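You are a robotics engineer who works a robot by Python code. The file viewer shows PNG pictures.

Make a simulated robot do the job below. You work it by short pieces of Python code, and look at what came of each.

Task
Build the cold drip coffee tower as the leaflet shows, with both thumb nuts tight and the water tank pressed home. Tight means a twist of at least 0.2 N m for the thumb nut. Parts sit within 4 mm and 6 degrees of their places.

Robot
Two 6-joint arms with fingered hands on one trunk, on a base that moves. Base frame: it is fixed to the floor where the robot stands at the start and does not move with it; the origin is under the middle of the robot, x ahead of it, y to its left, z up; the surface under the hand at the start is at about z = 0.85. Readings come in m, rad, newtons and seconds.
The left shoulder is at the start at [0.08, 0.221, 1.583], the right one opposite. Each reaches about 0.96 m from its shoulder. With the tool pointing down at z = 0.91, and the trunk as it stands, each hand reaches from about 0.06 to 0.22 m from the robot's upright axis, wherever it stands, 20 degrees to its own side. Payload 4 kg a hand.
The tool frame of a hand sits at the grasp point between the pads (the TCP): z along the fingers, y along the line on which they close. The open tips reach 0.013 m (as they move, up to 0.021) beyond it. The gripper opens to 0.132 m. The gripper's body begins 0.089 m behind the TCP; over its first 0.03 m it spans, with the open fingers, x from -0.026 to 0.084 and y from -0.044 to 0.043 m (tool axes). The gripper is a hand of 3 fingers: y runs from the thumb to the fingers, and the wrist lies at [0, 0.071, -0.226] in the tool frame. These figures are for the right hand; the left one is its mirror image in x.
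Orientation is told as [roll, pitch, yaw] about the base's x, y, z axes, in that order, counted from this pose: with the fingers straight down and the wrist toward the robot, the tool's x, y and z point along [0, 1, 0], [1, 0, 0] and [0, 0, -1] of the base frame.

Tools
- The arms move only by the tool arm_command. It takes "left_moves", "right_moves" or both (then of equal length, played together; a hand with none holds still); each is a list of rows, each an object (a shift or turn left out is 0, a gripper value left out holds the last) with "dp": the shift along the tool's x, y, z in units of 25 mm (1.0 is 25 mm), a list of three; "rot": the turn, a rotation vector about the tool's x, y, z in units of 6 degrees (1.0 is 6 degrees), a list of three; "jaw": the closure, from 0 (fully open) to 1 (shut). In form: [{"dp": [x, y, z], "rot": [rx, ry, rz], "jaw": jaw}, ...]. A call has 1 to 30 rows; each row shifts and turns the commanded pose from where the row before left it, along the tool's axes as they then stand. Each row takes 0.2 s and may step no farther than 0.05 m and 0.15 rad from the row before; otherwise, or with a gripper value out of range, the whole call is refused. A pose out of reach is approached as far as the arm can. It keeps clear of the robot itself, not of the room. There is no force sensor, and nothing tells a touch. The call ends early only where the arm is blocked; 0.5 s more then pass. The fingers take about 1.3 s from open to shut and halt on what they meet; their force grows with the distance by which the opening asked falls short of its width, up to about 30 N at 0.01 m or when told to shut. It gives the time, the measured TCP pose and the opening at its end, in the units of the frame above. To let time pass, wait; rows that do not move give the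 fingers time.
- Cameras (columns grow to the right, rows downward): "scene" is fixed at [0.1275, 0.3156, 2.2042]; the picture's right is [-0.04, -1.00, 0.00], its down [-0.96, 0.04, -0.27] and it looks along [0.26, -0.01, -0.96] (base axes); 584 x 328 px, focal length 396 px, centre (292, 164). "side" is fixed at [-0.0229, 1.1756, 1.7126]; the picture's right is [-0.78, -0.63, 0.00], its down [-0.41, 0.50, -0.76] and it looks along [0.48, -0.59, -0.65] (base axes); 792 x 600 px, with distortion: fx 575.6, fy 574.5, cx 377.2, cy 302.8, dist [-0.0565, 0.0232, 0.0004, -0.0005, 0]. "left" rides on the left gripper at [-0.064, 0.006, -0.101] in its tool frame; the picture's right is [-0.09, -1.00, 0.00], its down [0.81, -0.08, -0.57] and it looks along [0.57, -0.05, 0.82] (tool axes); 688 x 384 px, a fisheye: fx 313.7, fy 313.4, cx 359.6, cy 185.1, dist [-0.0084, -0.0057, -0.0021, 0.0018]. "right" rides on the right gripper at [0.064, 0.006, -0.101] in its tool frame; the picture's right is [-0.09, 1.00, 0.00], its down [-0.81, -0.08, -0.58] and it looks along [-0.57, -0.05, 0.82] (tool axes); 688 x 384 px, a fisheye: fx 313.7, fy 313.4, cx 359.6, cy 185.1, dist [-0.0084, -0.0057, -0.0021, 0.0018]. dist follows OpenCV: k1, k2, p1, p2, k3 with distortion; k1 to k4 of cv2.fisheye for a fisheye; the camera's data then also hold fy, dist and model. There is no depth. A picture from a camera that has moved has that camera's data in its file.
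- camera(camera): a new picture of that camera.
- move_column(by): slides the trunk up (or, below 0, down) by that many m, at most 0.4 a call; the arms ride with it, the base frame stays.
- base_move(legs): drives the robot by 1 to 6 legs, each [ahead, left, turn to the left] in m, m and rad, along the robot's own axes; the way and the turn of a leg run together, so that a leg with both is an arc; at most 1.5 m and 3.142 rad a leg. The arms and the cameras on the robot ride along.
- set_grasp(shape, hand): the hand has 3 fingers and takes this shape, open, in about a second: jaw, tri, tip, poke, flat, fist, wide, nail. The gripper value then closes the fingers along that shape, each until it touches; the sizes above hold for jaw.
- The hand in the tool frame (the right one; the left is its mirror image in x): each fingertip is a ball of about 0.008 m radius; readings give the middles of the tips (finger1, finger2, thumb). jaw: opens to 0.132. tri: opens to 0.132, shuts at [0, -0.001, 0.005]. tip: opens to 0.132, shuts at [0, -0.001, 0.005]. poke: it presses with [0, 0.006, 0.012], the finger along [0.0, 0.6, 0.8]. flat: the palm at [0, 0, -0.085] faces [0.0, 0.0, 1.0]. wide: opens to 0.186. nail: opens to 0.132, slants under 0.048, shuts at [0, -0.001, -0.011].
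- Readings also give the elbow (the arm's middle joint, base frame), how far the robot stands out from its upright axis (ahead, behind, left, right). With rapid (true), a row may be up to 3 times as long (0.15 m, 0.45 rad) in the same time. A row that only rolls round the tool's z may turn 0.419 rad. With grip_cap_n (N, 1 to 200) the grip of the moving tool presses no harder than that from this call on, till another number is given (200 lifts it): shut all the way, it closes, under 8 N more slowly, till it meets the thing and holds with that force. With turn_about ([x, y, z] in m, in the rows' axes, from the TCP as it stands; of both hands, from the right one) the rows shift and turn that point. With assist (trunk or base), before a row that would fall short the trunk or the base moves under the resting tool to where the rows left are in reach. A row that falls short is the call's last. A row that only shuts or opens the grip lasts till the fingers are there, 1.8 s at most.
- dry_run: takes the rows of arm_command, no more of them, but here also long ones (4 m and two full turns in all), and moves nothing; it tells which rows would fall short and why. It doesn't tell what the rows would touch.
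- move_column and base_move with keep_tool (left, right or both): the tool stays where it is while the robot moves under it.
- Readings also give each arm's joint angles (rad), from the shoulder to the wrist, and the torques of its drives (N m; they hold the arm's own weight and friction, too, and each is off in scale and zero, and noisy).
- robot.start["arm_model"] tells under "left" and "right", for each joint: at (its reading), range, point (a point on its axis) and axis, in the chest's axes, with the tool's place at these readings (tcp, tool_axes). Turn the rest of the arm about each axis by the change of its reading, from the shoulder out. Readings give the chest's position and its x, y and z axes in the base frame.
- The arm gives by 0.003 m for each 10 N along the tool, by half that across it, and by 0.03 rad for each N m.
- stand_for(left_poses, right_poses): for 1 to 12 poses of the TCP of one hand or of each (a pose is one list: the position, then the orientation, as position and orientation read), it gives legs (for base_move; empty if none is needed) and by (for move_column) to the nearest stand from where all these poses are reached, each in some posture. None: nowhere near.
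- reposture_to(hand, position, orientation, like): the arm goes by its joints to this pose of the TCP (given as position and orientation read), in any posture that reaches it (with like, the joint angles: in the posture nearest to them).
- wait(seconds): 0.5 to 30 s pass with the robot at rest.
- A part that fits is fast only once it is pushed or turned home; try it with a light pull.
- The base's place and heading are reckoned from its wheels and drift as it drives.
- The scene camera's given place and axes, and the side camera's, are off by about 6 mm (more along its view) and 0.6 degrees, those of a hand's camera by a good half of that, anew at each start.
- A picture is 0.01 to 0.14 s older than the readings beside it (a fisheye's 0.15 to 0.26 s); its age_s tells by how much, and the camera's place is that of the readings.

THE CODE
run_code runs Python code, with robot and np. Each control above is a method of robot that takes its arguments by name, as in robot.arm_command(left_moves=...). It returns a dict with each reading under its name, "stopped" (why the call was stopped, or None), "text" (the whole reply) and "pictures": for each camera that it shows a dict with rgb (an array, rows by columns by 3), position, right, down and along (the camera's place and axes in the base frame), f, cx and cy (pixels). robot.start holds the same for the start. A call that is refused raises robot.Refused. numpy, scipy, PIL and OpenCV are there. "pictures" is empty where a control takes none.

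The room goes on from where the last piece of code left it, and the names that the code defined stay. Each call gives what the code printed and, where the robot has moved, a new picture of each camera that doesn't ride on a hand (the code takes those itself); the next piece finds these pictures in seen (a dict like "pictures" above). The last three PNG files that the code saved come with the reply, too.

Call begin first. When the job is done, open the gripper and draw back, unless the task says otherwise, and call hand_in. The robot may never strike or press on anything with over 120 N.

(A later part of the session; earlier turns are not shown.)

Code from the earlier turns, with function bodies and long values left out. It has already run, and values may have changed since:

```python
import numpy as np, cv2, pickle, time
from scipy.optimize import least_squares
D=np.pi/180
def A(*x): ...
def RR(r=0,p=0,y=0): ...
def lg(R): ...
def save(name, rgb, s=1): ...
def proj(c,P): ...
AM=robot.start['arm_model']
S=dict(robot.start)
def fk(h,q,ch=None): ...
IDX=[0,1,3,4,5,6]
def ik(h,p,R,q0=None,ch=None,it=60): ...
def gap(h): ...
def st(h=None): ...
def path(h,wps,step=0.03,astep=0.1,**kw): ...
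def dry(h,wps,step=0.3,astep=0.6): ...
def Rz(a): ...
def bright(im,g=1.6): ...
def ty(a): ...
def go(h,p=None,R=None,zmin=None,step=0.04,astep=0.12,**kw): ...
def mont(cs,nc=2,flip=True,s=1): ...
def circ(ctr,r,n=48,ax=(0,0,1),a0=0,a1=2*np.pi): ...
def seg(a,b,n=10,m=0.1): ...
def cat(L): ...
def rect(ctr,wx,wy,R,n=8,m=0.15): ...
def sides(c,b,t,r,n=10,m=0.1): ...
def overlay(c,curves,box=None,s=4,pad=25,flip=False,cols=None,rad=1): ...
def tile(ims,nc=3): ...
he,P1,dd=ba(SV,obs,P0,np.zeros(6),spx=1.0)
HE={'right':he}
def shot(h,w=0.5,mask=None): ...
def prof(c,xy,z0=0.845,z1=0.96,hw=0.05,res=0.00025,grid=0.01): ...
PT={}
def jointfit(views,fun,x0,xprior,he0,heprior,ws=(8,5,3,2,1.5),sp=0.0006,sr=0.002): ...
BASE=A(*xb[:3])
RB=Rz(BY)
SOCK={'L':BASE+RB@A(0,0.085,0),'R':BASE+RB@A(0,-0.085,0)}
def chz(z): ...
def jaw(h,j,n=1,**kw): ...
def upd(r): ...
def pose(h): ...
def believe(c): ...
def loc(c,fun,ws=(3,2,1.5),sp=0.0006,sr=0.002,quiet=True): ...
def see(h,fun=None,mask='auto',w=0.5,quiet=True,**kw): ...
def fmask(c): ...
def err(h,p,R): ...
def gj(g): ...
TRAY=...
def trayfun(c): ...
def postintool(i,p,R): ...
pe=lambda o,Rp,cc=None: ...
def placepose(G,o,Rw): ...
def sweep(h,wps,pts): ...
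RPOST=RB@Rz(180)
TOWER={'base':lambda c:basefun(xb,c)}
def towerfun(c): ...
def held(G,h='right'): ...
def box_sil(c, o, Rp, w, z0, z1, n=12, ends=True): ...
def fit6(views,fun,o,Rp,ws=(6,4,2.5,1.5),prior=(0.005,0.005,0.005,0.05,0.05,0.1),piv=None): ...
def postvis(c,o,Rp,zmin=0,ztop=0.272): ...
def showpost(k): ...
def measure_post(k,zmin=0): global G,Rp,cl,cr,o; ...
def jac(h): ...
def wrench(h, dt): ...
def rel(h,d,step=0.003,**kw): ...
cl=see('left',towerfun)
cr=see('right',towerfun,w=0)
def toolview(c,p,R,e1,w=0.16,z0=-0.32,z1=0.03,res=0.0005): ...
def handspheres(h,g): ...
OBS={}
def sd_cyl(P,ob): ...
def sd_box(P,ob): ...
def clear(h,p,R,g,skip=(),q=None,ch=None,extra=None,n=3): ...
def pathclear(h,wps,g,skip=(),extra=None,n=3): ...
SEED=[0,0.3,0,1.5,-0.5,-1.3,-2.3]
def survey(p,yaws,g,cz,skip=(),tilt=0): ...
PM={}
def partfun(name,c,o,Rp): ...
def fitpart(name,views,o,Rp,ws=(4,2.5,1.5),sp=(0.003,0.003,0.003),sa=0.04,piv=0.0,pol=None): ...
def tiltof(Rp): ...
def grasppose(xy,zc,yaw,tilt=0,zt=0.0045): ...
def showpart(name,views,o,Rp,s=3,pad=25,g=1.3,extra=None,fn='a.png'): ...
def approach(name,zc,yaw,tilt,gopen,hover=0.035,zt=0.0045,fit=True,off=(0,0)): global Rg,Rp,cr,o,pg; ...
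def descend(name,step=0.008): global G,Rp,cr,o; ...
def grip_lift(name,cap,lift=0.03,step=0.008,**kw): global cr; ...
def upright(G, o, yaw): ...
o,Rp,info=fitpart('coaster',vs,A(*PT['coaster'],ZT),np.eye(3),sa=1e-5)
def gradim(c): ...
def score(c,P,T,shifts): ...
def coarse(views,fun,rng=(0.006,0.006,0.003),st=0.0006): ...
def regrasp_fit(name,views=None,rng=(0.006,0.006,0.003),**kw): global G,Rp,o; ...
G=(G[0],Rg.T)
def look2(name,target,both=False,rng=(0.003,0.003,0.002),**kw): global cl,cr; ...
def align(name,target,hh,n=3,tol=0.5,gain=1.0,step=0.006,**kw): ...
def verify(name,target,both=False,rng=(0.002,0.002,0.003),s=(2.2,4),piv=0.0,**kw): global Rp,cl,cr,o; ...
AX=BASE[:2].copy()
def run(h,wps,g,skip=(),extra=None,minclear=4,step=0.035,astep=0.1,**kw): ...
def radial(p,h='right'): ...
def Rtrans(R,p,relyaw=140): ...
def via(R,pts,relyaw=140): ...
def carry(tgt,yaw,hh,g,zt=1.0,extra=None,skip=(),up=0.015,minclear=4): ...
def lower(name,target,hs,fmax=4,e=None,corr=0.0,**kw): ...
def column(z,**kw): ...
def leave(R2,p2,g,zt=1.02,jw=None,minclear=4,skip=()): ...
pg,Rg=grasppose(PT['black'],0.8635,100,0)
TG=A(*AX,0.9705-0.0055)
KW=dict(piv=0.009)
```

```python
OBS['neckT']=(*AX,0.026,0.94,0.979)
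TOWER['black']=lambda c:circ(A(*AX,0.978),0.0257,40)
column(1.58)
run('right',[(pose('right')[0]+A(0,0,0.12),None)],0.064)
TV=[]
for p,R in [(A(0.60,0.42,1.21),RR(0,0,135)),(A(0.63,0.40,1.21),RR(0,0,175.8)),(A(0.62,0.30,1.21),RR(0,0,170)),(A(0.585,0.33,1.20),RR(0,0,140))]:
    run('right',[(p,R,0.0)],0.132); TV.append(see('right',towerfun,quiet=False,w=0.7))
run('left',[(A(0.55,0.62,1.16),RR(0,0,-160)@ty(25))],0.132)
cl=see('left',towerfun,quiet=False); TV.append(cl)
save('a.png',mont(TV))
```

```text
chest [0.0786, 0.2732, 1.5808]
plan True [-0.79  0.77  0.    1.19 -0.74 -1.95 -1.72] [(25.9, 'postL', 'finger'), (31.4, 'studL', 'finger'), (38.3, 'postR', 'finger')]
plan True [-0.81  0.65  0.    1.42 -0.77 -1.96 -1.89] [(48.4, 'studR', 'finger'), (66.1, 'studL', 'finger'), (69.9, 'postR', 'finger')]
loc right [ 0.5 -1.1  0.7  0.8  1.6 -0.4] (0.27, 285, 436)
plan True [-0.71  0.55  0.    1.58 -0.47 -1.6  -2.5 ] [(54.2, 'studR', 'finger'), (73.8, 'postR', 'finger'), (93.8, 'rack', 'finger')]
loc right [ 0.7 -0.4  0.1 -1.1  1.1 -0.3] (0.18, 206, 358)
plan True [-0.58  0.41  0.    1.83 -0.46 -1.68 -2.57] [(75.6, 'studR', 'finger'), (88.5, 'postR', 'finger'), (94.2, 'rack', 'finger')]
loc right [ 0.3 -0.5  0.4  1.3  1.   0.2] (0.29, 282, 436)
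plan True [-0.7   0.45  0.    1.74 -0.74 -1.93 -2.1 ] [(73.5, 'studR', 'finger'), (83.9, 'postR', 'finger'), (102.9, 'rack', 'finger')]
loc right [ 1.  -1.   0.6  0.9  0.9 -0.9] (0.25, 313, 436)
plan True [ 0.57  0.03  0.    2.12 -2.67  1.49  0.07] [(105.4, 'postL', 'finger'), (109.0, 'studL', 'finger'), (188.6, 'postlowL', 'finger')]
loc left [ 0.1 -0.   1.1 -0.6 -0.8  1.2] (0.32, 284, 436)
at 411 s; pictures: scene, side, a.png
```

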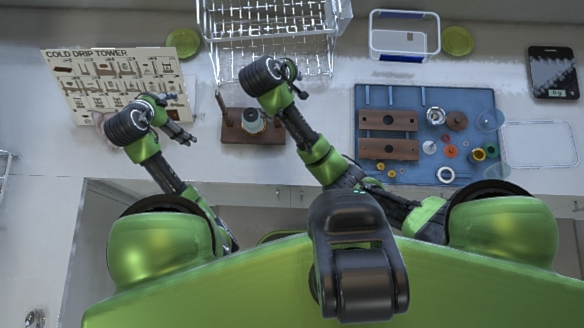

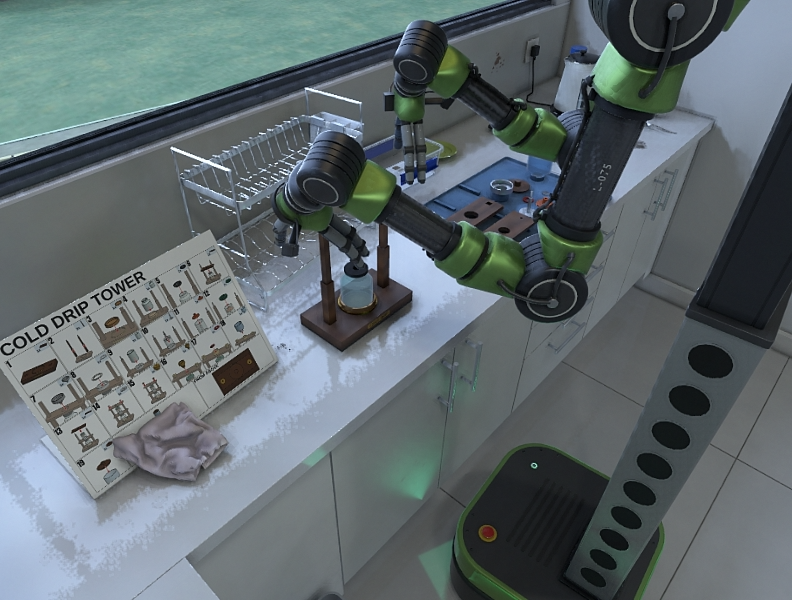

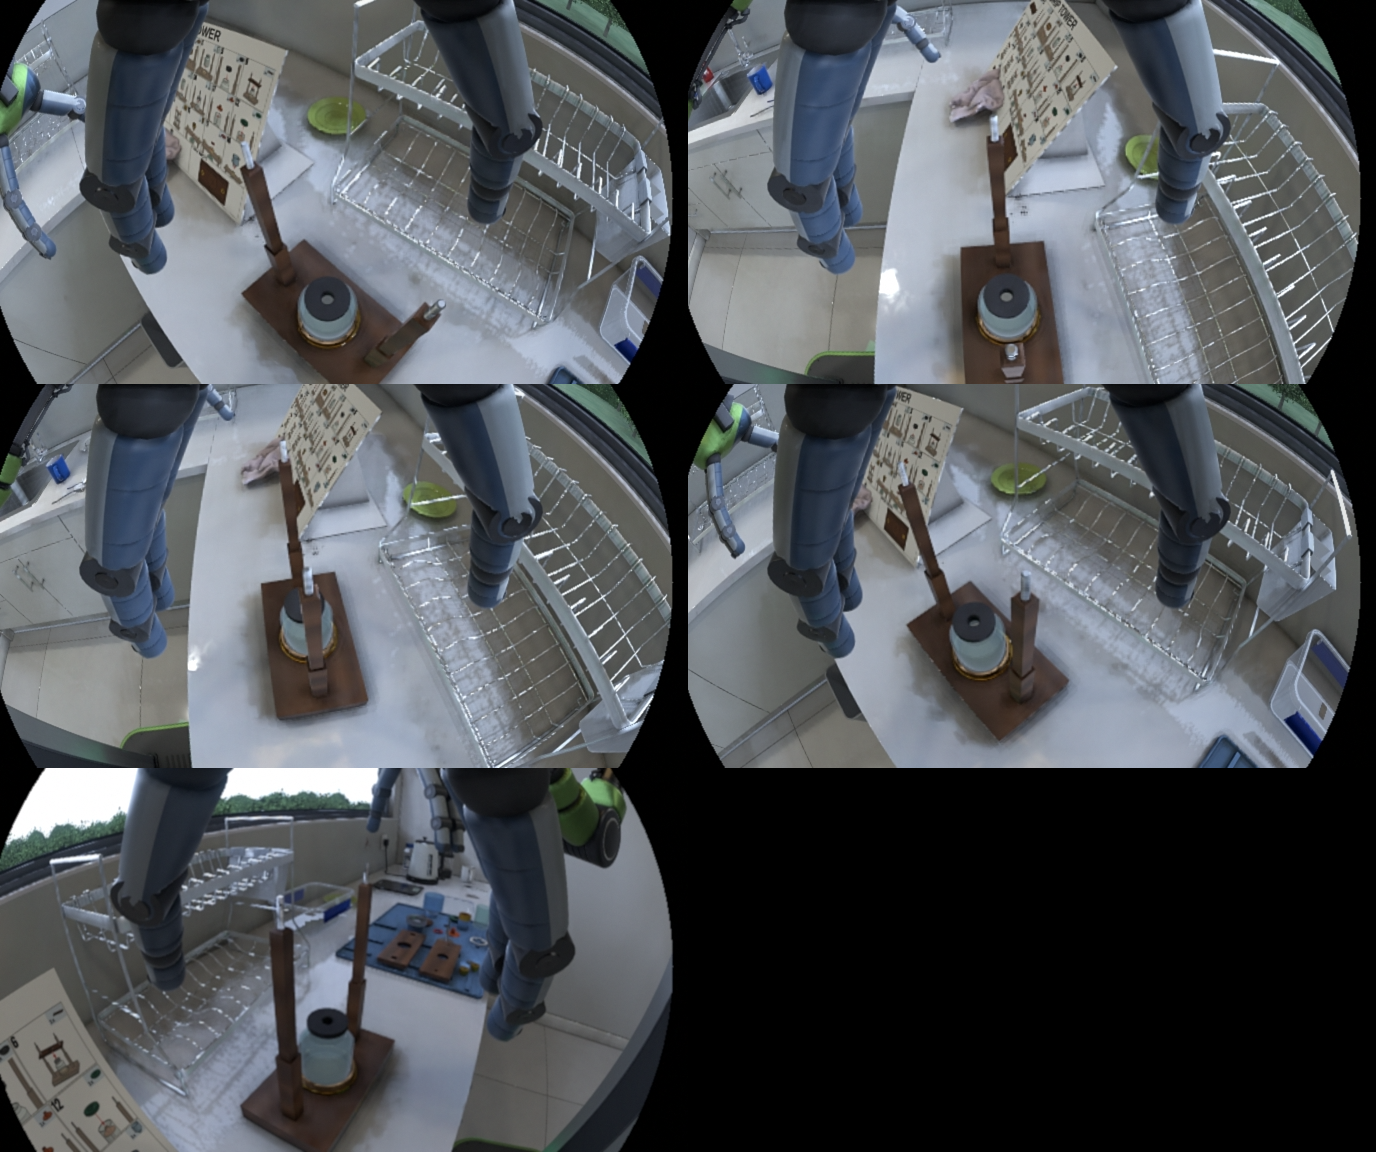

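```python
def topfun(c,ctr,Rp,w=0.0136,ls=0.026,rs=0.003):
    # ctr: centre of the wooden top face
    return cat([box_sil(c,ctr,Rp,w,-0.06,0,n=12),rect(ctr,w,w,Rp,n=6),sides(c,ctr+Rp[:,2]*0.008,ctr+Rp[:,2]*ls,rs,6),circ(ctr+Rp[:,2]*ls,rs,10)])
def f(x,c):
    return cat([topfun(c,A(*x[0:3]),RB,x[6],x[7],x[8]),topfun(c,A(*x[3:6]),RB,x[6],x[7],x[8]),rect(BASE,0.1292,0.2295,RB,n=24,m=0.04),circ(A(*AX,0.978),0.0257,40)])
x0=np.r_[SOCK['L'][:2],1.1305,SOCK['R'][:2],1.1305,0.0136,0.026,0.003]
x,_,d,info=jointfit(TV[:4],f,x0,[0.003]*9,HE['right'],[1e-6]*6,ws=(3,2,1.5)); print((x-x0)*1000,x,info)
TOP={'L':x[:3],'R':x[3:6]}; dv=TOP['L']-TOP['R']; print(np.linalg.norm(dv),np.arctan2(-dv[0],dv[1])/D)
save('a.png',tile([overlay(c,[topfun(c,TOP[k],RB,*x[6:])],s=6,flip=True,box=(*(proj(c,TOP[k])-[22,32]),*(proj(c,TOP[k])+[22,32]))) for k in 'LR' for c in TV],5))
```

```text
[-0.2273  0.003  -1.6582 -0.3974  0.1362 -1.1333 -0.1844  3.17   -0.015 ] [0.6358 0.5245 1.1288 0.6232 0.3551 1.1294 0.0134 0.0292 0.003 ] (0.23, 853, 1176)
0.16988048165490138 -4.240013515633257
at 411 s; pictures: a.png
```

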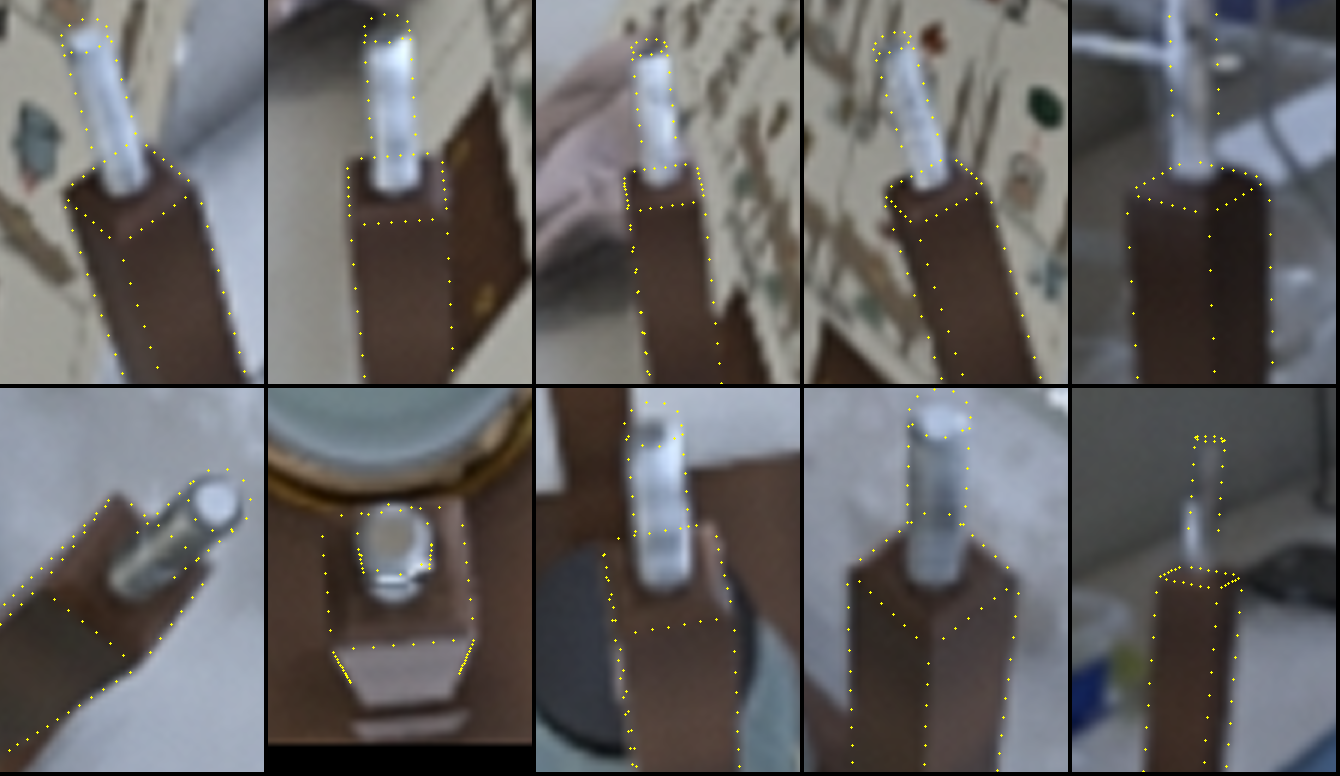

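```python
for k in 'LR': OBS['stud'+k]=(*SOCK[k][:2],0.003,1.13,1.159)
for t in [8,11,14]:
    for cz in [1.50,1.54]:
        for nm,zc in [('ms',0.869),('ts',0.8675)]:
            p,R=grasppose(P1[nm+'C'],zc,175.37,t); q,e=ik('right',p,R,SEED,chz(cz)); q2,e2=ik('right',p+A(0,0,0.1),R,q,chz(cz)); print(t,cz,nm,np.round(q,2),round(e,4),np.round(q2[4:],2),round(e2,4),clear('right',p,R,0.086,[nm],q,chz(cz),n=2))
    for z in [1.18,1.10,0.998]:
        p,R=grasppose(AX,z,175.8,t); q,e=ik('right',p,R,SEED,chz(1.56)); print('   place',z,np.round(q,2),round(e,4),clear('right',p,R,0.08,[],q,chz(1.56),n=3))
```

```text
8 1.5 ms [ 0.14  0.08  0.    1.51 -0.09 -0.88 -3.  ] 0.0669 [-0.08 -1.17 -3.  ] 0.0759 [(5.3, 'ts', 'finger'), (90.8, 'nut1', 'finger')]
8 1.5 ts [ 0.16 -0.21  0.    1.8  -0.07 -0.89 -3.  ] 0.0749 [-0.06 -1.19 -3.  ] 0.0825 [(-3.1, 'nut1', 'finger'), (6.8, 'ms', 'finger')]
8 1.54 ms [ 0.14  0.1   0.    1.37 -0.1  -0.76 -3.  ] 0.0618 [-0.08 -1.06 -3.  ] 0.0727 [(5.3, 'ts', 'finger'), (90.8, 'nut1', 'finger')]
8 1.54 ts [ 0.16 -0.19  0.    1.67 -0.08 -0.78 -3.  ] 0.0709 [-0.07 -1.07 -3.  ] 0.0797 [(-3.1, 'nut1', 'finger'), (6.8, 'ms', 'finger')]
   place 1.18 [-0.8   0.68  0.    1.35 -0.6  -1.61 -2.46] 0.0 [(78.4, 'studL', 'finger'), (79.1, 'studR', 'finger'), (82.8, 'postL', 'finger')]
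   place 1.1 [-0.8   0.62  0.    1.21 -0.6  -1.45 -2.35] 0.0 [(49.7, 'studR', 'cam'), (59.4, 'studL', 'body'), (66.8, 'postL', 'finger')]
   place 0.998 [-0.81  0.62  0.    0.91 -0.65 -1.21 -2.17] 0.0 [(6.7, 'postR', 'cam'), (15.8, 'studR', 'cam'), (20.7, 'neckT', 'finger')]
11 1.5 ms [ 0.11  0.08  0.    1.5  -0.17 -0.88 -3.  ] 0.055 [-0.14 -1.17 -3.  ] 0.0715 [(4.9, 'ts', 'finger'), (90.6, 'nut1', 'finger')]
11 1.5 ts [ 0.12 -0.21  0.    1.8  -0.16 -0.89 -3.  ] 0.0591 [-0.13 -1.18 -3.  ] 0.075 [(-3.3, 'nut1', 'finger'), (6.8, 'ms', 'finger')]
11 1.54 ms [ 0.11  0.1   0.    1.36 -0.19 -0.76 -3.  ] 0.0457 [-0.15 -1.05 -3.  ] 0.0657 [(4.9, 'ts', 'finger'), (90.6, 'nut1', 'finger')]
11 1.54 ts [ 0.12 -0.19  0.    1.66 -0.18 -0.77 -3.  ] 0.0507 [-0.14 -1.06 -3.  ] 0.0692 [(-3.3, 'nut1', 'finger'), (6.8, 'ms', 'finger')]
   place 1.18 [-0.82  0.7   0.    1.3  -0.63 -1.62 -2.47] 0.0 [(78.4, 'studL', 'finger'), (79.3, 'studR', 'finger'), (82.6, 'postL', 'finger')]
   place 1.1 [-0.82  0.65  0.    1.15 -0.64 -1.46 -2.36] 0.0 [(54.2, 'studL', 'body'), (54.8, 'studR', 'cam'), (64.0, 'postL', 'finger')]
   place 0.998 [-0.82  0.66  0.    0.83 -0.68 -1.22 -2.17] 0.0 [(12.7, 'postR', 'cam'), (14.7, 'postL', 'neck'), (15.6, 'studL', 'neck')]
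14 1.5 ms [ 0.08  0.08  0.    1.49 -0.25 -0.88 -3.  ] 0.043 [-0.2  -1.16 -3.  ] 0.0669 [(4.6, 'ts', 'finger'), (90.4, 'nut1', 'finger')]
14 1.5 ts [ 0.08 -0.21  0.    1.79 -0.24 -0.88 -3.  ] 0.0431 [-0.2  -1.17 -3.  ] 0.0673 [(-3.5, 'nut1', 'finger'), (6.7, 'ms', 'finger')]
14 1.54 ms [ 0.08  0.1   0.    1.35 -0.27 -0.76 -3.  ] 0.0294 [-0.22 -1.05 -3.  ] 0.0584 [(4.6, 'ts', 'finger'), (90.4, 'nut1', 'finger')]
14 1.54 ts [ 0.08 -0.19  0.    1.66 -0.27 -0.77 -3.  ] 0.0304 [-0.22 -1.05 -3.  ] 0.0585 [(-3.5, 'nut1', 'finger'), (6.7, 'ms', 'finger')]
   place 1.18 [-0.83  0.73  0.    1.24 -0.67 -1.63 -2.48] 0.0 [(78.4, 'studL', 'finger'), (79.6, 'studR', 'finger'), (82.4, 'postL', 'finger')]
   place 1.1 [-0.83  0.68  0.    1.09 -0.67 -1.47 -2.36] 0.0 [(49.0, 'studL', 'body'), (60.1, 'studR', 'cam'), (61.2, 'postL', 'finger')]
   place 0.998 [-0.83  0.71  0.    0.74 -0.72 -1.23 -2.15] 0.0001 [(6.9, 'postL', 'neck'), (7.8, 'studL', 'neck'), (18.9, 'postR', 'cam')]
at 411 s; pictures: none, as the robot has not moved
```

```python
SEEDP=[0.2,0.2,0,1.5,0.1,-1.0,2.8]
for cz in [1.52,1.56,1.58]:
  for yaw in [175.4,177,179]:
    for t in [8,11]:
        p,R=grasppose(P1['msC'],0.869,yaw,t); q,e=ik('right',p,R,SEEDP,chz(cz)); q2,e2=ik('right',p+A(0,0,0.02),R,q,chz(cz)); print(cz,yaw,t,np.round(q,2),round(e,4),np.round(q2[4:],2),round(e2,4))
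def ikw(h,p,R,q0,ch=None,wt=0.02,lim=0.06):
    q=np.array(q0,float); rg=np.array(AM[h]['range'])+A(lim,-lim); rg[3,0]=0.3; rg[2]=0
    def f(x):
        qq=q.copy(); qq[IDX]=x; pp,Rr=fk(h,qq,ch)[:2]; er=lg(R@Rr.T)
        return np.r_[p-pp,er*A(wt,wt,0.2),0.002*(x-q[IDX])]
    x=least_squares(f,np.clip(q[IDX],rg[IDX,0]+1e-4,rg[IDX,1]-1e-4),bounds=(rg[IDX,0],rg[IDX,1]),max_nfev=40).x
    q[IDX]=x; return q
def unwind(h,p,y0,y1,t,q0,ch=None,dy=7):
    Q=[]; q=q0
    for y in np.linspace(y0,y1,int(abs(y1-y0)/dy)+1):
        q=ikw(h,p,RR(0,0,y)@ty(t),q,ch); Q.append(q)
    return Q
Q=unwind('right',A(0.66,-0.04,1.0),195,495,11,SEEDP,chz(1.58))
for q in Q[::3]:
    p,R=fk('right',q,chz(1.58))[:2]; print(np.round(q,2),p,'tilt',round(np.arccos(-(R@ty(-11))[2,2])/D,1))
```

```text
1.52 175.4 8 [ 0.14  0.08  0.    1.44 -0.1  -0.82  3.  ] 0.0226 [-0.09 -0.88  3.  ] 0.0203
1.52 175.4 11 [ 0.11  0.09  0.    1.43 -0.18 -0.82  3.  ] 0.0364 [-0.17 -0.88  3.  ] 0.0321
1.52 177 8 [ 0.14  0.08  0.    1.44 -0.07 -0.82  3.  ] 0.0086 [-0.06 -0.88  3.  ] 0.0069
1.52 177 11 [ 0.12  0.08  0.    1.44 -0.15 -0.81  3.  ] 0.0224 [-0.14 -0.87  3.  ] 0.0188
1.52 179 8 [ 0.15  0.08  0.    1.44 -0.03 -0.82  2.97] 0.0 [-0.03 -0.88  2.97] 0.0
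1.52 179 11 [ 0.12  0.08  0.    1.44 -0.11 -0.81  3.  ] 0.0048 [-0.1  -0.87  3.  ] 0.002
1.56 175.4 8 [ 0.14  0.11  0.    1.29 -0.11 -0.7   3.  ] 0.0284 [-0.1  -0.76  3.  ] 0.0253
1.56 175.4 11 [ 0.11  0.11  0.    1.28 -0.2  -0.7   3.  ] 0.0471 [-0.19 -0.76  3.  ] 0.0414
1.56 177 8 [ 0.14  0.11  0.    1.29 -0.08 -0.69  3.  ] 0.0126 [-0.07 -0.76  3.  ] 0.0104
1.56 177 11 [ 0.11  0.11  0.    1.29 -0.17 -0.69  3.  ] 0.0314 [-0.16 -0.75  3.  ] 0.0266
1.56 179 8 [ 0.15  0.11  0.    1.3  -0.03 -0.69  2.98] 0.0 [-0.03 -0.76  2.98] 0.0
1.56 179 11 [ 0.12  0.1   0.    1.29 -0.13 -0.68  3.  ] 0.0116 [-0.12 -0.75  3.  ] 0.0079
1.58 175.4 8 [ 0.14  0.13  0.    1.2  -0.12 -0.63  3.  ] 0.0322 [-0.11 -0.7   3.  ] 0.0284
1.58 175.4 11 [ 0.11  0.13  0.    1.2  -0.22 -0.63  3.  ] 0.0541 [-0.2 -0.7  3. ] 0.0471
1.58 177 8 [ 0.14  0.13  0.    1.21 -0.08 -0.63  3.  ] 0.0153 [-0.08 -0.69  3.  ] 0.0126
1.58 177 11 [ 0.11  0.13  0.    1.2  -0.18 -0.63  3.  ] 0.0374 [-0.17 -0.69  3.  ] 0.0314
1.58 179 8 [ 0.15  0.12  0.    1.21 -0.04 -0.63  2.98] 0.0 [-0.03 -0.69  2.98] 0.0
1.58 179 11 [ 0.12  0.12  0.    1.21 -0.14 -0.62  3.  ] 0.016 [-0.13 -0.68  3.  ] 0.0116
code70:21: RuntimeWarning: invalid value encountered in arccos
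  p,R=fk('right',q,chz(1.58))[:2]; print(np.round(q,2),p,'tilt',round(np.arccos(-(R@ty(-11))[2,2])/D,1))
[ 0.16  0.13  0.    1.57  0.15 -1.    2.62] [ 0.66 -0.04  1.  ] tilt nan
[ 0.23  0.14  0.    1.56  0.45 -1.13  2.13] [ 0.66 -0.04  1.  ] tilt nan
[ 0.29  0.18  0.    1.5   0.64 -1.35  1.74] [ 0.66 -0.04  1.  ] tilt nan
[ 0.33  0.25  0.    1.41  0.72 -1.59  1.4 ] [ 0.66 -0.04  1.  ] tilt nan
[ 0.34  0.34  0.    1.28  0.7  -1.81  1.08] [ 0.66 -0.04  1.  ] tilt nan
[ 0.33  0.37  0.    1.25  0.58 -1.95  0.71] [ 0.6601 -0.04    0.9998] tilt 5.8
[ 0.3   0.29  0.    1.37  0.38 -1.95  0.3 ] [ 0.6602 -0.0399  0.9995] tilt 18.8
[ 0.27  0.28  0.    1.4   0.18 -1.95 -0.08] [ 0.6603 -0.04    0.9994] tilt 25.0
[ 0.24  0.3   0.    1.38 -0.03 -1.95 -0.43] [ 0.6603 -0.0401  0.9993] tilt 25.8
[ 0.2   0.37  0.    1.29 -0.23 -1.95 -0.78] [ 0.6603 -0.0402  0.9993] tilt 20.9
[ 0.14  0.55  0.    0.98 -0.46 -1.95 -1.14] [ 0.6604 -0.0402  0.9995] tilt 6.1
[ 0.07  0.56  0.    0.93 -0.64 -1.83 -1.43] [ 0.66 -0.04  1.  ] tilt nan
[ 0.04  0.47  0.    1.08 -0.71 -1.66 -1.74] [ 0.66 -0.04  1.  ] tilt nan
[ 0.02  0.38  0.    1.23 -0.71 -1.47 -2.05] [ 0.66 -0.04  1.  ] tilt nan
[ 0.02  0.29  0.    1.36 -0.62 -1.26 -2.38] [ 0.66 -0.04  1.  ] tilt nan
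at 411 s; pictures: none, as the robot has not moved
```

```python
def qpath(h,Q,step=0.05,astep=0.15):
    # follow joint postures, carrying the small model offset along
    pa,Ra=pose(h); pm,Rm=fk(h,S[h+'_joint angles'])[:2]
    return [(fk(h,q)[0]+(pa-pm),fk(h,q)[1]) for q in Q]
RS=Rz(-4.63); gp=P1['msC']+RS@A(0,0.016,0)
for yaw,t in [(178,3),(179,3),(180,3),(178,0)]:
    p,R=grasppose(gp,0.869,yaw,t); q,e=ik('right',p,R,SEEDP,chz(1.53)); print(yaw,t,np.round(q,2),round(e,4))
p,R=grasppose(AX+RB[:2,1]*0.016,0.998,175.8+3,3); print(clear('right',p,R,0.08,[],n=4))
run('right',[(A(0.60,0.22,1.19),RR(0,0,150),gj(0.088)),(A(0.64,0.0,1.08),RR(0,0,135)),(A(0.66,-0.04,1.0),RR(0,0,135)@ty(3))],0.132)
QU=unwind('right',A(0.66,-0.04,1.0),495,190,3,S['right_joint angles'])
W=qpath('right',QU); print(np.round(QU[-1],2)); print(dry('right',W[:22],0.05,0.45))
r=path('right',W,0.05,0.15); st('right'); print([l for l in r['text'].split('\n') if 'reach' in l])
```

```text
178 3 [ 0.16  0.09  0.    1.41  0.05 -0.8   2.98] 0.0
179 3 [ 0.16  0.09  0.    1.41  0.07 -0.8   2.95] 0.0
180 3 [ 0.16  0.09  0.    1.41  0.09 -0.81  2.92] 0.0
178 0 [ 0.19  0.09  0.    1.41  0.13 -0.81  2.94] 0.0
[(12.3, 'postR', 'cam'), (20.5, 'neckT', 'finger'), (21.9, 'postL', 'neck'), (22.3, 'studL', 'neck')]
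plan True [ 0.07  0.23  0.    1.45 -0.51 -1.19 -2.37] [(81.3, 'studR', 'finger'), (85.7, 'rack', 'finger'), (89.4, 'postR', 'finger')]
[ 0.21  0.17  0.    1.53  0.24 -1.04  2.69]
every row is in reach
right fingertips at the last pose, as now bent (base frame): [[0.716, -0.041, 1.013], [0.711, -0.064, 1.011], [0.62, -0.029, 0.97]]
right p [ 0.6639 -0.041   0.9955] rpy [   2.9    0.4 -169.9] gap 0.0896 q [0.213, 0.166, 0.0, 1.527, 0.248, -1.026, 2.679] t 425.7 stopped None
[]
at 426 s; pictures: scene, side
```

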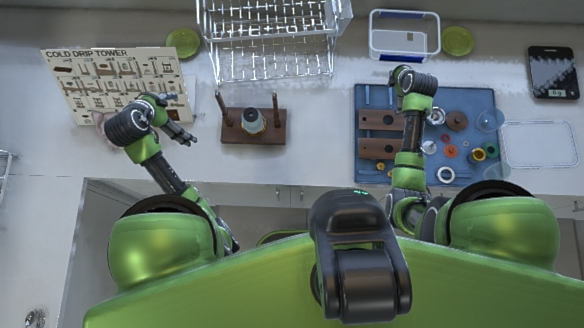

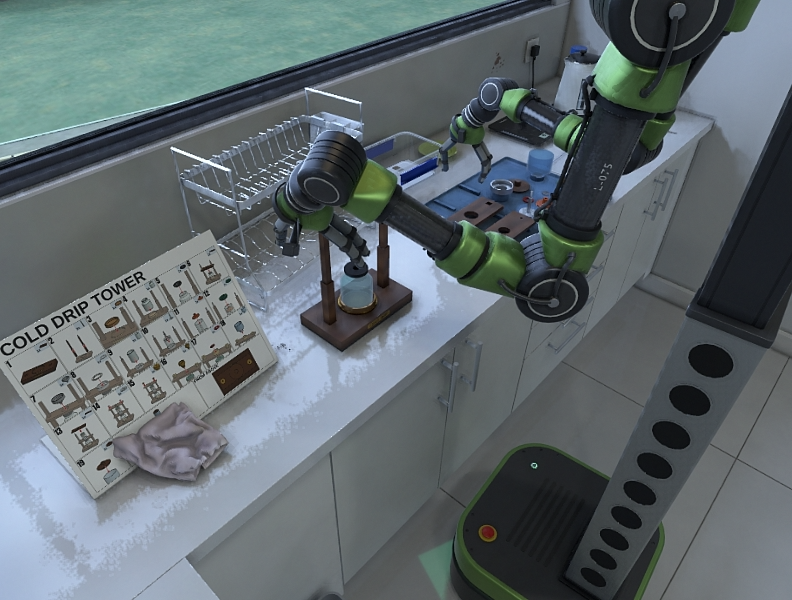

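```python
SH={'ms':dict(th=0.014,rc=0.0196),'ts':dict(th=0.012,rc=0.0155)}
def shelfvis(name):
    def fun(c,o,Rp):
        L=[rect(o,0.0762,0.21,Rp,n=22,m=0.04),circ(o,SH[name]['rc'],40,Rp[:,2])]
        cl_=Rp.T@(c['position']-o)
        for s in (1,-1):
            hc=o+Rp@A(0,s*0.085,0)
            L.append(rect(hc,0.0141,0.0141,Rp,n=6) if name=='ms' else circ(hc,0.003,12,Rp[:,2]))
        th=SH[name]['th']
        for s in (1,-1):
            if s*cl_[0]>0.06: L.append(seg(o+Rp@A(s*0.0381,-0.105,-th),o+Rp@A(s*0.0381,0.105,-th),22,0.04))
            if s*cl_[1]>0.13: L.append(seg(o+Rp@A(-0.0381,s*0.105,-th),o+Rp@A(0.0381,s*0.105,-th),14,0.06))
        return cat(L)
    return fun
def shelf_fit(name,views,ws=(4,2.5,1.5),prior=(0.002,0.002,0.002,0.02,0.02,0.03),rng=None):
    global G,o,Rp
    o0,R0_=held(G); o1=o0
    if rng: o1=o0+coarse(views,lambda c:shelfvis(name)(c,o0,R0_),rng)
    o,Rp,info=fit6(views,shelfvis(name),o1,R0_,ws=ws,prior=prior); p,R=pose('right'); G=(R.T@(o-p),R.T@Rp)
    print('in-hand change',np.round((o-o0)*1000,2),np.round(lg(Rp@R0_.T)/D,2),info)
pg,Rg=grasppose(gp,0.869,179,3)
run('right',[(pg+A(0,0,0.08),Rz(3)@Rg),(pg+A(0,0,0.03),Rg)],0.088)
cr=see('right',trayfun,quiet=False)
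go('right',pg,Rg,step=0.008); cr=see('right',trayfun,quiet=False); print(err('right',pg,Rg),S['right_joint angles'])
p,R=pose('right'); G=(R.T@(P1['msC']-p),R.T@RS)
save('a.png',overlay(cr,[shelfvis('ms')(cr,P1['msC'],RS)],box=(100,0,620,384),s=2,flip=True))
jaw('right',1.0,grip_cap_n=200); upd(robot.wait(seconds=0.5)); print('gap',gap('right'),S['right_fingertips'])
TRAY.pop('ms'); OBS.pop('ms')
p,R=pose('right'); go('right',p+A(0.003,0,0.03),Rz(2)@R,step=0.008)
cr=see('right',trayfun); shelf_fit('ms',[cr],ws=(10,7,4,2.5,1.5),prior=(0.003,0.002,0.002,0.02,0.02,0.06))
save('b.png',overlay(cr,[shelfvis('ms')(cr,o,Rp)],box=(100,0,620,384),s=2,flip=True))
```

```text
plan True [ 0.16  0.11  0.    1.32  0.07 -0.73  2.95] [(18.3, 'ms', 'finger'), (21.5, 'ts', 'finger'), (98.0, 'nut1', 'finger')]
loc right [-0.4  0.5 -0.2 -2.  -2.8  0.8] (0.28, 324, 1380)
loc right [-0.1  0.5  0.  -0.9 -2.3  0.5] (0.31, 162, 1380)
(array([ 0.3046, -0.2961,  1.0346]), array([-0.1661,  0.0226, -0.2307])) [0.161, 0.119, 0.0, 1.223, 0.091, -0.646, 2.929]
gap 0.0694 [[0.0119, 0.0455, 0.006], [-0.0122, 0.0432, 0.0054], [-0.0002, -0.0419, 0.0036]]
in-hand change [-1.97  0.05 -0.13] [ 0.69 -0.61  0.63] (0.35, 65, 176)
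at 433 s; pictures: scene, side, a.png, b.png
```

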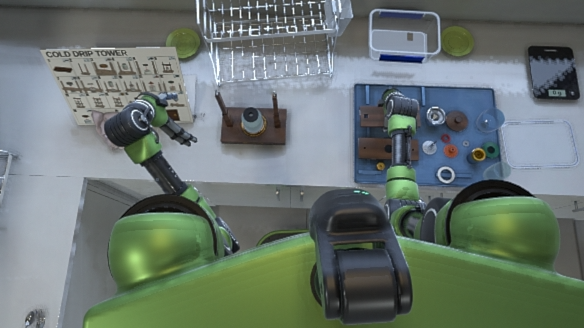

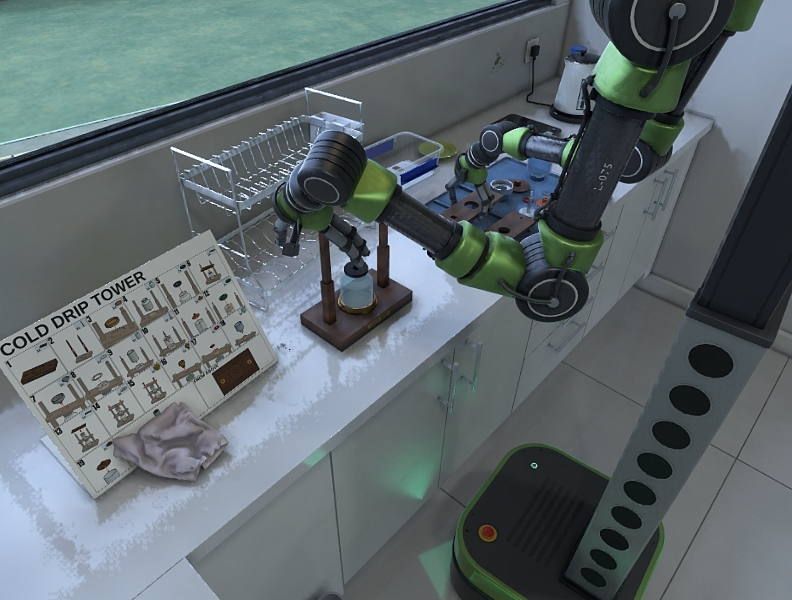

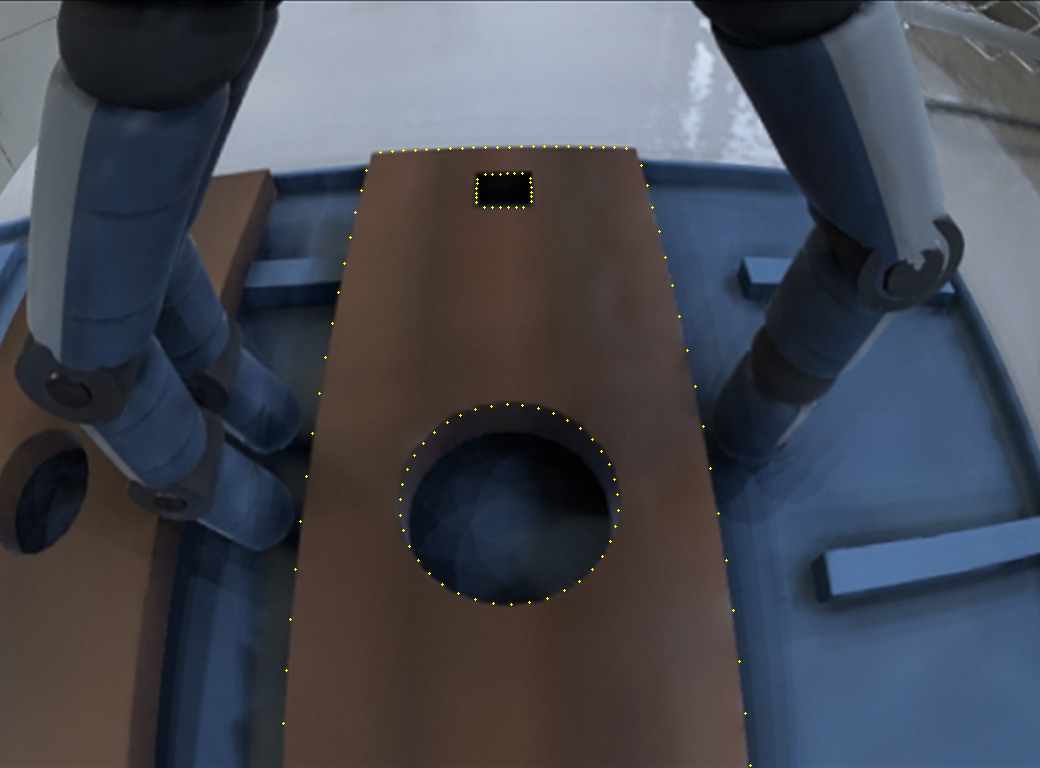

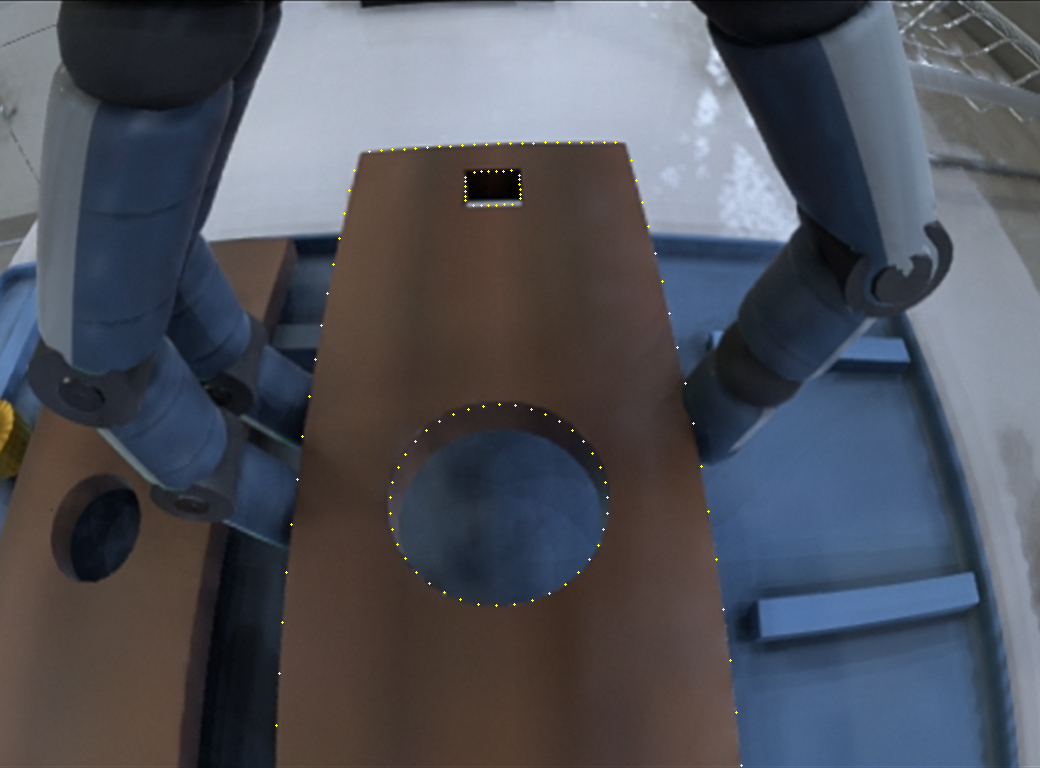

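```python
def shelfpts(G): return [(*(G[0]+G[1]@A(x,y,-0.007)),0.008) for x in (-0.032,0,0.032) for y in np.linspace(-0.098,0.098,9)]
p,R=pose('right')
run('right',[(p+A(0.01,0,0.05),Rz(3)@R),(A(0.66,-0.04,1.01),RR(0,0,190)@ty(3))],0.072,extra=shelfpts(G),step=0.02)
QU=unwind('right',A(0.66,-0.04,1.01),190,495,3,S['right_joint angles'])
W=qpath('right',QU); sw=sweep('right',W,[e[:3] for e in shelfpts(G)]); print(sw.min((0,1)),sw.max((0,1)))
r=path('right',W,0.05,0.11); st('right'); print([l for l in r['text'].split('\n') if 'reach' in l])
cr=see('right',trayfun); shelf_fit('ms',[cr],ws=(7,4,2.5,1.5))
CT=0.5*(TOP['L']+TOP['R'])
pp,Rr=placepose(G,CT+A(0,0,0.029+0.014+0.02),RB)
wps=[(A(0.62,0.05,1.14),Rz(-35)@Rr),(A(0.60,0.16,1.20),Rz(-20)@Rr),(A(0.61,0.32,1.20),Rr),(pp+A(0,0,0.01),Rr),(pp,Rr)]
run('right',wps,0.072,extra=shelfpts(G),step=0.025)
TOWER['postL']=lambda c:postvis(c,SOCK['L']-A(0,0,0.022),RPOST,0.03,0.265)
TOWER['postR']=lambda c:postvis(c,SOCK['R']-A(0,0,0.022),RPOST,0.03,0.265)
cr=see('right',towerfun,w=0.8,quiet=False); cl=see('left',towerfun,quiet=False)
shelf_fit('ms',[cr],ws=(5,2.5,1.5))
save('a.png',tile([overlay(c,[shelfvis('ms')(c,o,Rp),towerfun(c)],box=(40,0,680,384),s=1.8,flip=True) for c in (cr,cl)],1))
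```

```text
plan True [ 0.21  0.17  0.    1.55  0.23 -1.06  2.7 ] [(28.0, 'funnel', 'load'), (39.5, 'ts', 'finger'), (73.5, 'filter', 'load')]
[ 0.5453 -0.16    0.9764] [0.784  0.0784 1.0288]
right p [ 0.6656 -0.0385  1.0079] rpy [  2.9   0.4 134.8] gap 0.0689 q [0.066, 0.229, 0.0, 1.478, -0.513, -1.211, -2.374] t 454.4 stopped None
[]
in-hand change [ 1.05  0.64 -0.48] [-0.65  0.09  0.07] (0.29, 65, 176)
plan True [-0.79  0.66  0.    1.34 -0.5  -1.52 -2.45] [(19.4, 'studL', 'load'), (19.5, 'studR', 'load'), (46.1, 'postL', 'load')]
loc right [0.  0.  0.1 0.2 1.  0.3] (0.18, 62, 358)
loc left [-0.   0.2  0.9 -0.5  0.6  1.4] (0.32, 287, 436)
in-hand change [ 0.32 -0.77 -0.24] [0.46 0.6  0.09] (0.27, 66, 176)
at 463 s; pictures: scene, side, a.png
```

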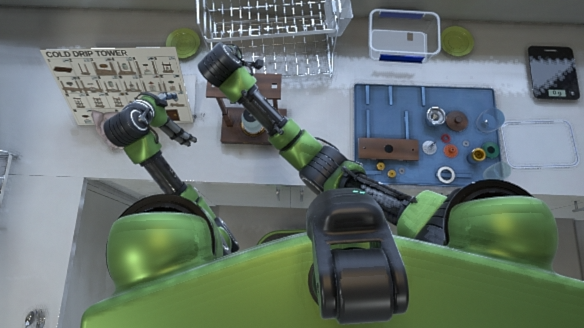

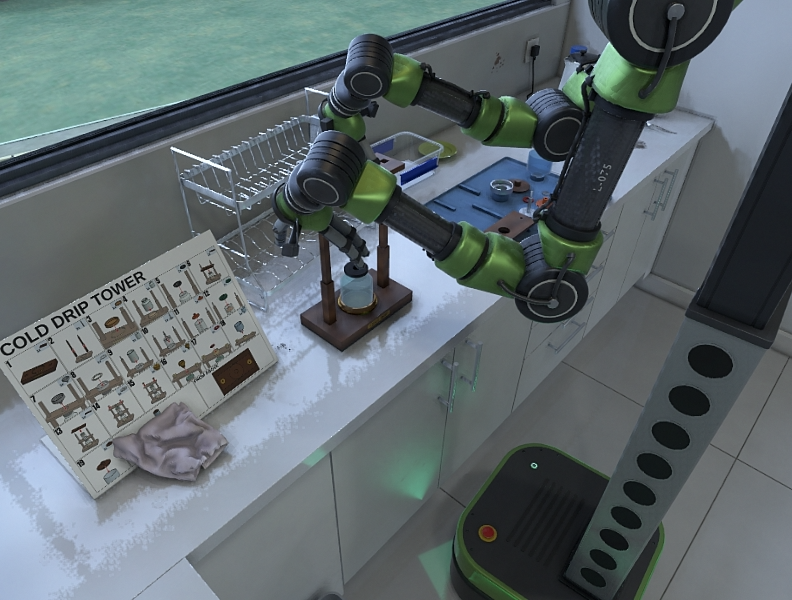

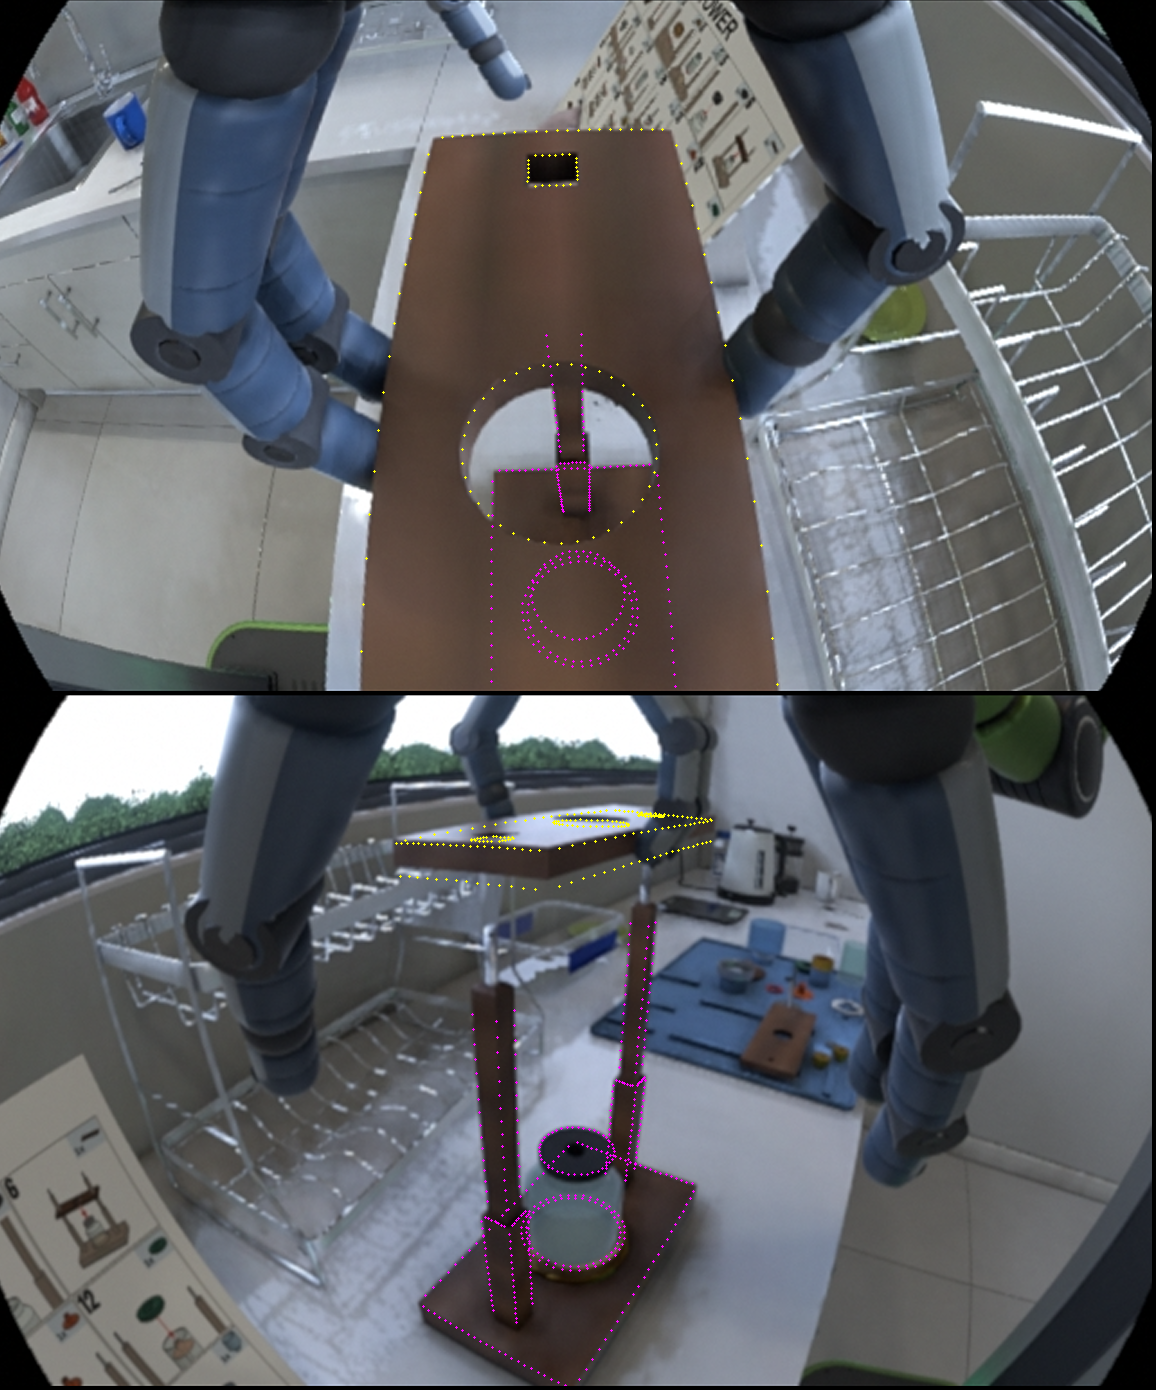

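```python
for th in [0.011,0.012,0.013]:
    SH['ms']['th']=th; o2,R2,info=fit6([cr,cl],shelfvis('ms'),o,Rp,ws=(5,3,1.5),prior=(0.002,0.002,0.002,0.02,0.02,0.03)); print(th,(o2-CT)*1000,lg(R2@RB.T)/D,info)
SH['ms']['th']=0.012
run('left',[(A(0.56,0.63,1.20),RR(0,0,-165)@ty(25))],0.132)
TOWER['tops']=lambda c:cat([sides(c,TOP[k]+A(0,0,0.018),TOP[k]+A(0,0,0.028),0.003,6) for k in 'LR'])
def polymask(c,polys):
    m=np.zeros((384,688),np.uint8)
    for P in polys:
        pts=np.vstack([np.linspace(P[i],P[(i+1)%len(P)],12) for i in range(len(P))])
        cv2.fillPoly(m,[np.round(proj(c,pts)).astype(np.int32)],1)
    return cv2.dilate(m,np.ones((5,5)))>0
def shelflook(name,zb,ws=(3,2,1.5)):
    global cr,cl
    o0,R0_=held(G); th=SH[name]['th']
    out=[]
    for h in ('right','left'):
        c=shot(h,0.6 if h=='right' else 0); fm=fmask(c)
        P=[np.array([o0+R0_@A(sx*0.038,sy*0.105,z) for sx,sy in [(1,1),(-1,1),(-1,-1),(1,-1)]]) for z in (0,-th)]
        hole=polymask(c,[circ(o0-A(0,0,th/2),0.012,12)[0]]) if h=='right' else False
        c['mask']=fm|(polymask(c,P)&~hole); c['info']=loc(c,towerfun); c['mask']=fm; believe(c); out.append(c)
    cr,cl=out
    shelf_fit(name,[cr,cl],ws=ws)
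    E={k:(o+Rp@A(0,s*0.085,-th)-A(*TOP[k][:2],zb))*1000 for k,s in (('L',1),('R',-1))}
    print('  L',np.round(E['L'],2),'R',np.round(E['R'],2),'rot',np.round(lg(Rp@RB.T)/D,2),cr['info'],cl['info']); return E
def shelfshow(name):
    def bx(c,k,w=30): u=proj(c,o+Rp@A(0,0.085 if k=='L' else -0.085,0)); return (u[0]-w,u[1]-w,u[0]+w,u[1]+w)
    cv=lambda c:[shelfvis(name)(c,o,Rp),towerfun(c)]
    save('a.png',tile([bright(overlay(c,cv(c),box=bx(c,k,w),s=220/w,flip=True),1.4) for c,k,w in ((cr,'L',30),(cl,'L',40),(cl,'R',25))],3))
E=shelflook('ms',CT[2],ws=(5,3,1.5))
go('right',*placepose(G,CT+A(0,0,0.012+0.033),RB),step=0.006); E=shelflook('ms',CT[2])
if max(np.hypot(*E[k][:2]) for k in E)<2.5:
    go('right',*placepose(G,CT+A(0,0,0.012+0.005),RB),step=0.004); E=shelflook('ms',CT[2])
shelfshow('ms')
```

```text
0.011 [ 0.1947 -2.7997 66.1428] [-0.0922  0.6671 -0.1346] (0.35, 198, 388)
0.012 [ 0.2274 -2.8908 66.2611] [-0.0858  0.8063 -0.0503] (0.4, 187, 388)
0.013 [ 0.2202 -2.8575 66.223 ] [-0.1     0.6912 -0.0712] (0.35, 178, 388)
plan True [ 0.58  0.14  0.    2.12 -2.6   1.63  0.05] [(109.7, 'postL', 'finger'), (110.0, 'studL', 'finger'), (181.8, 'rack', 'finger')]
Traceback (most recent call last):
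  File "code74", line 30, in <module>
    E=shelflook('ms',CT[2],ws=(5,3,1.5))
  File "code74", line 21, in shelflook
    c['mask']=fm|(polymask(c,P)&~hole); c['info']=loc(c,towerfun); c['mask']=fm; believe(c); out.append(c)
                                                  ~~~^^^^^^^^^^^^
numpy._core._exceptions._UFuncOutputCastingError: Cannot cast ufunc 'bitwise_and' output from dtype('int64') to dtype('bool') with casting rule 'same_kind'
at 464 s; pictures: scene, side
```

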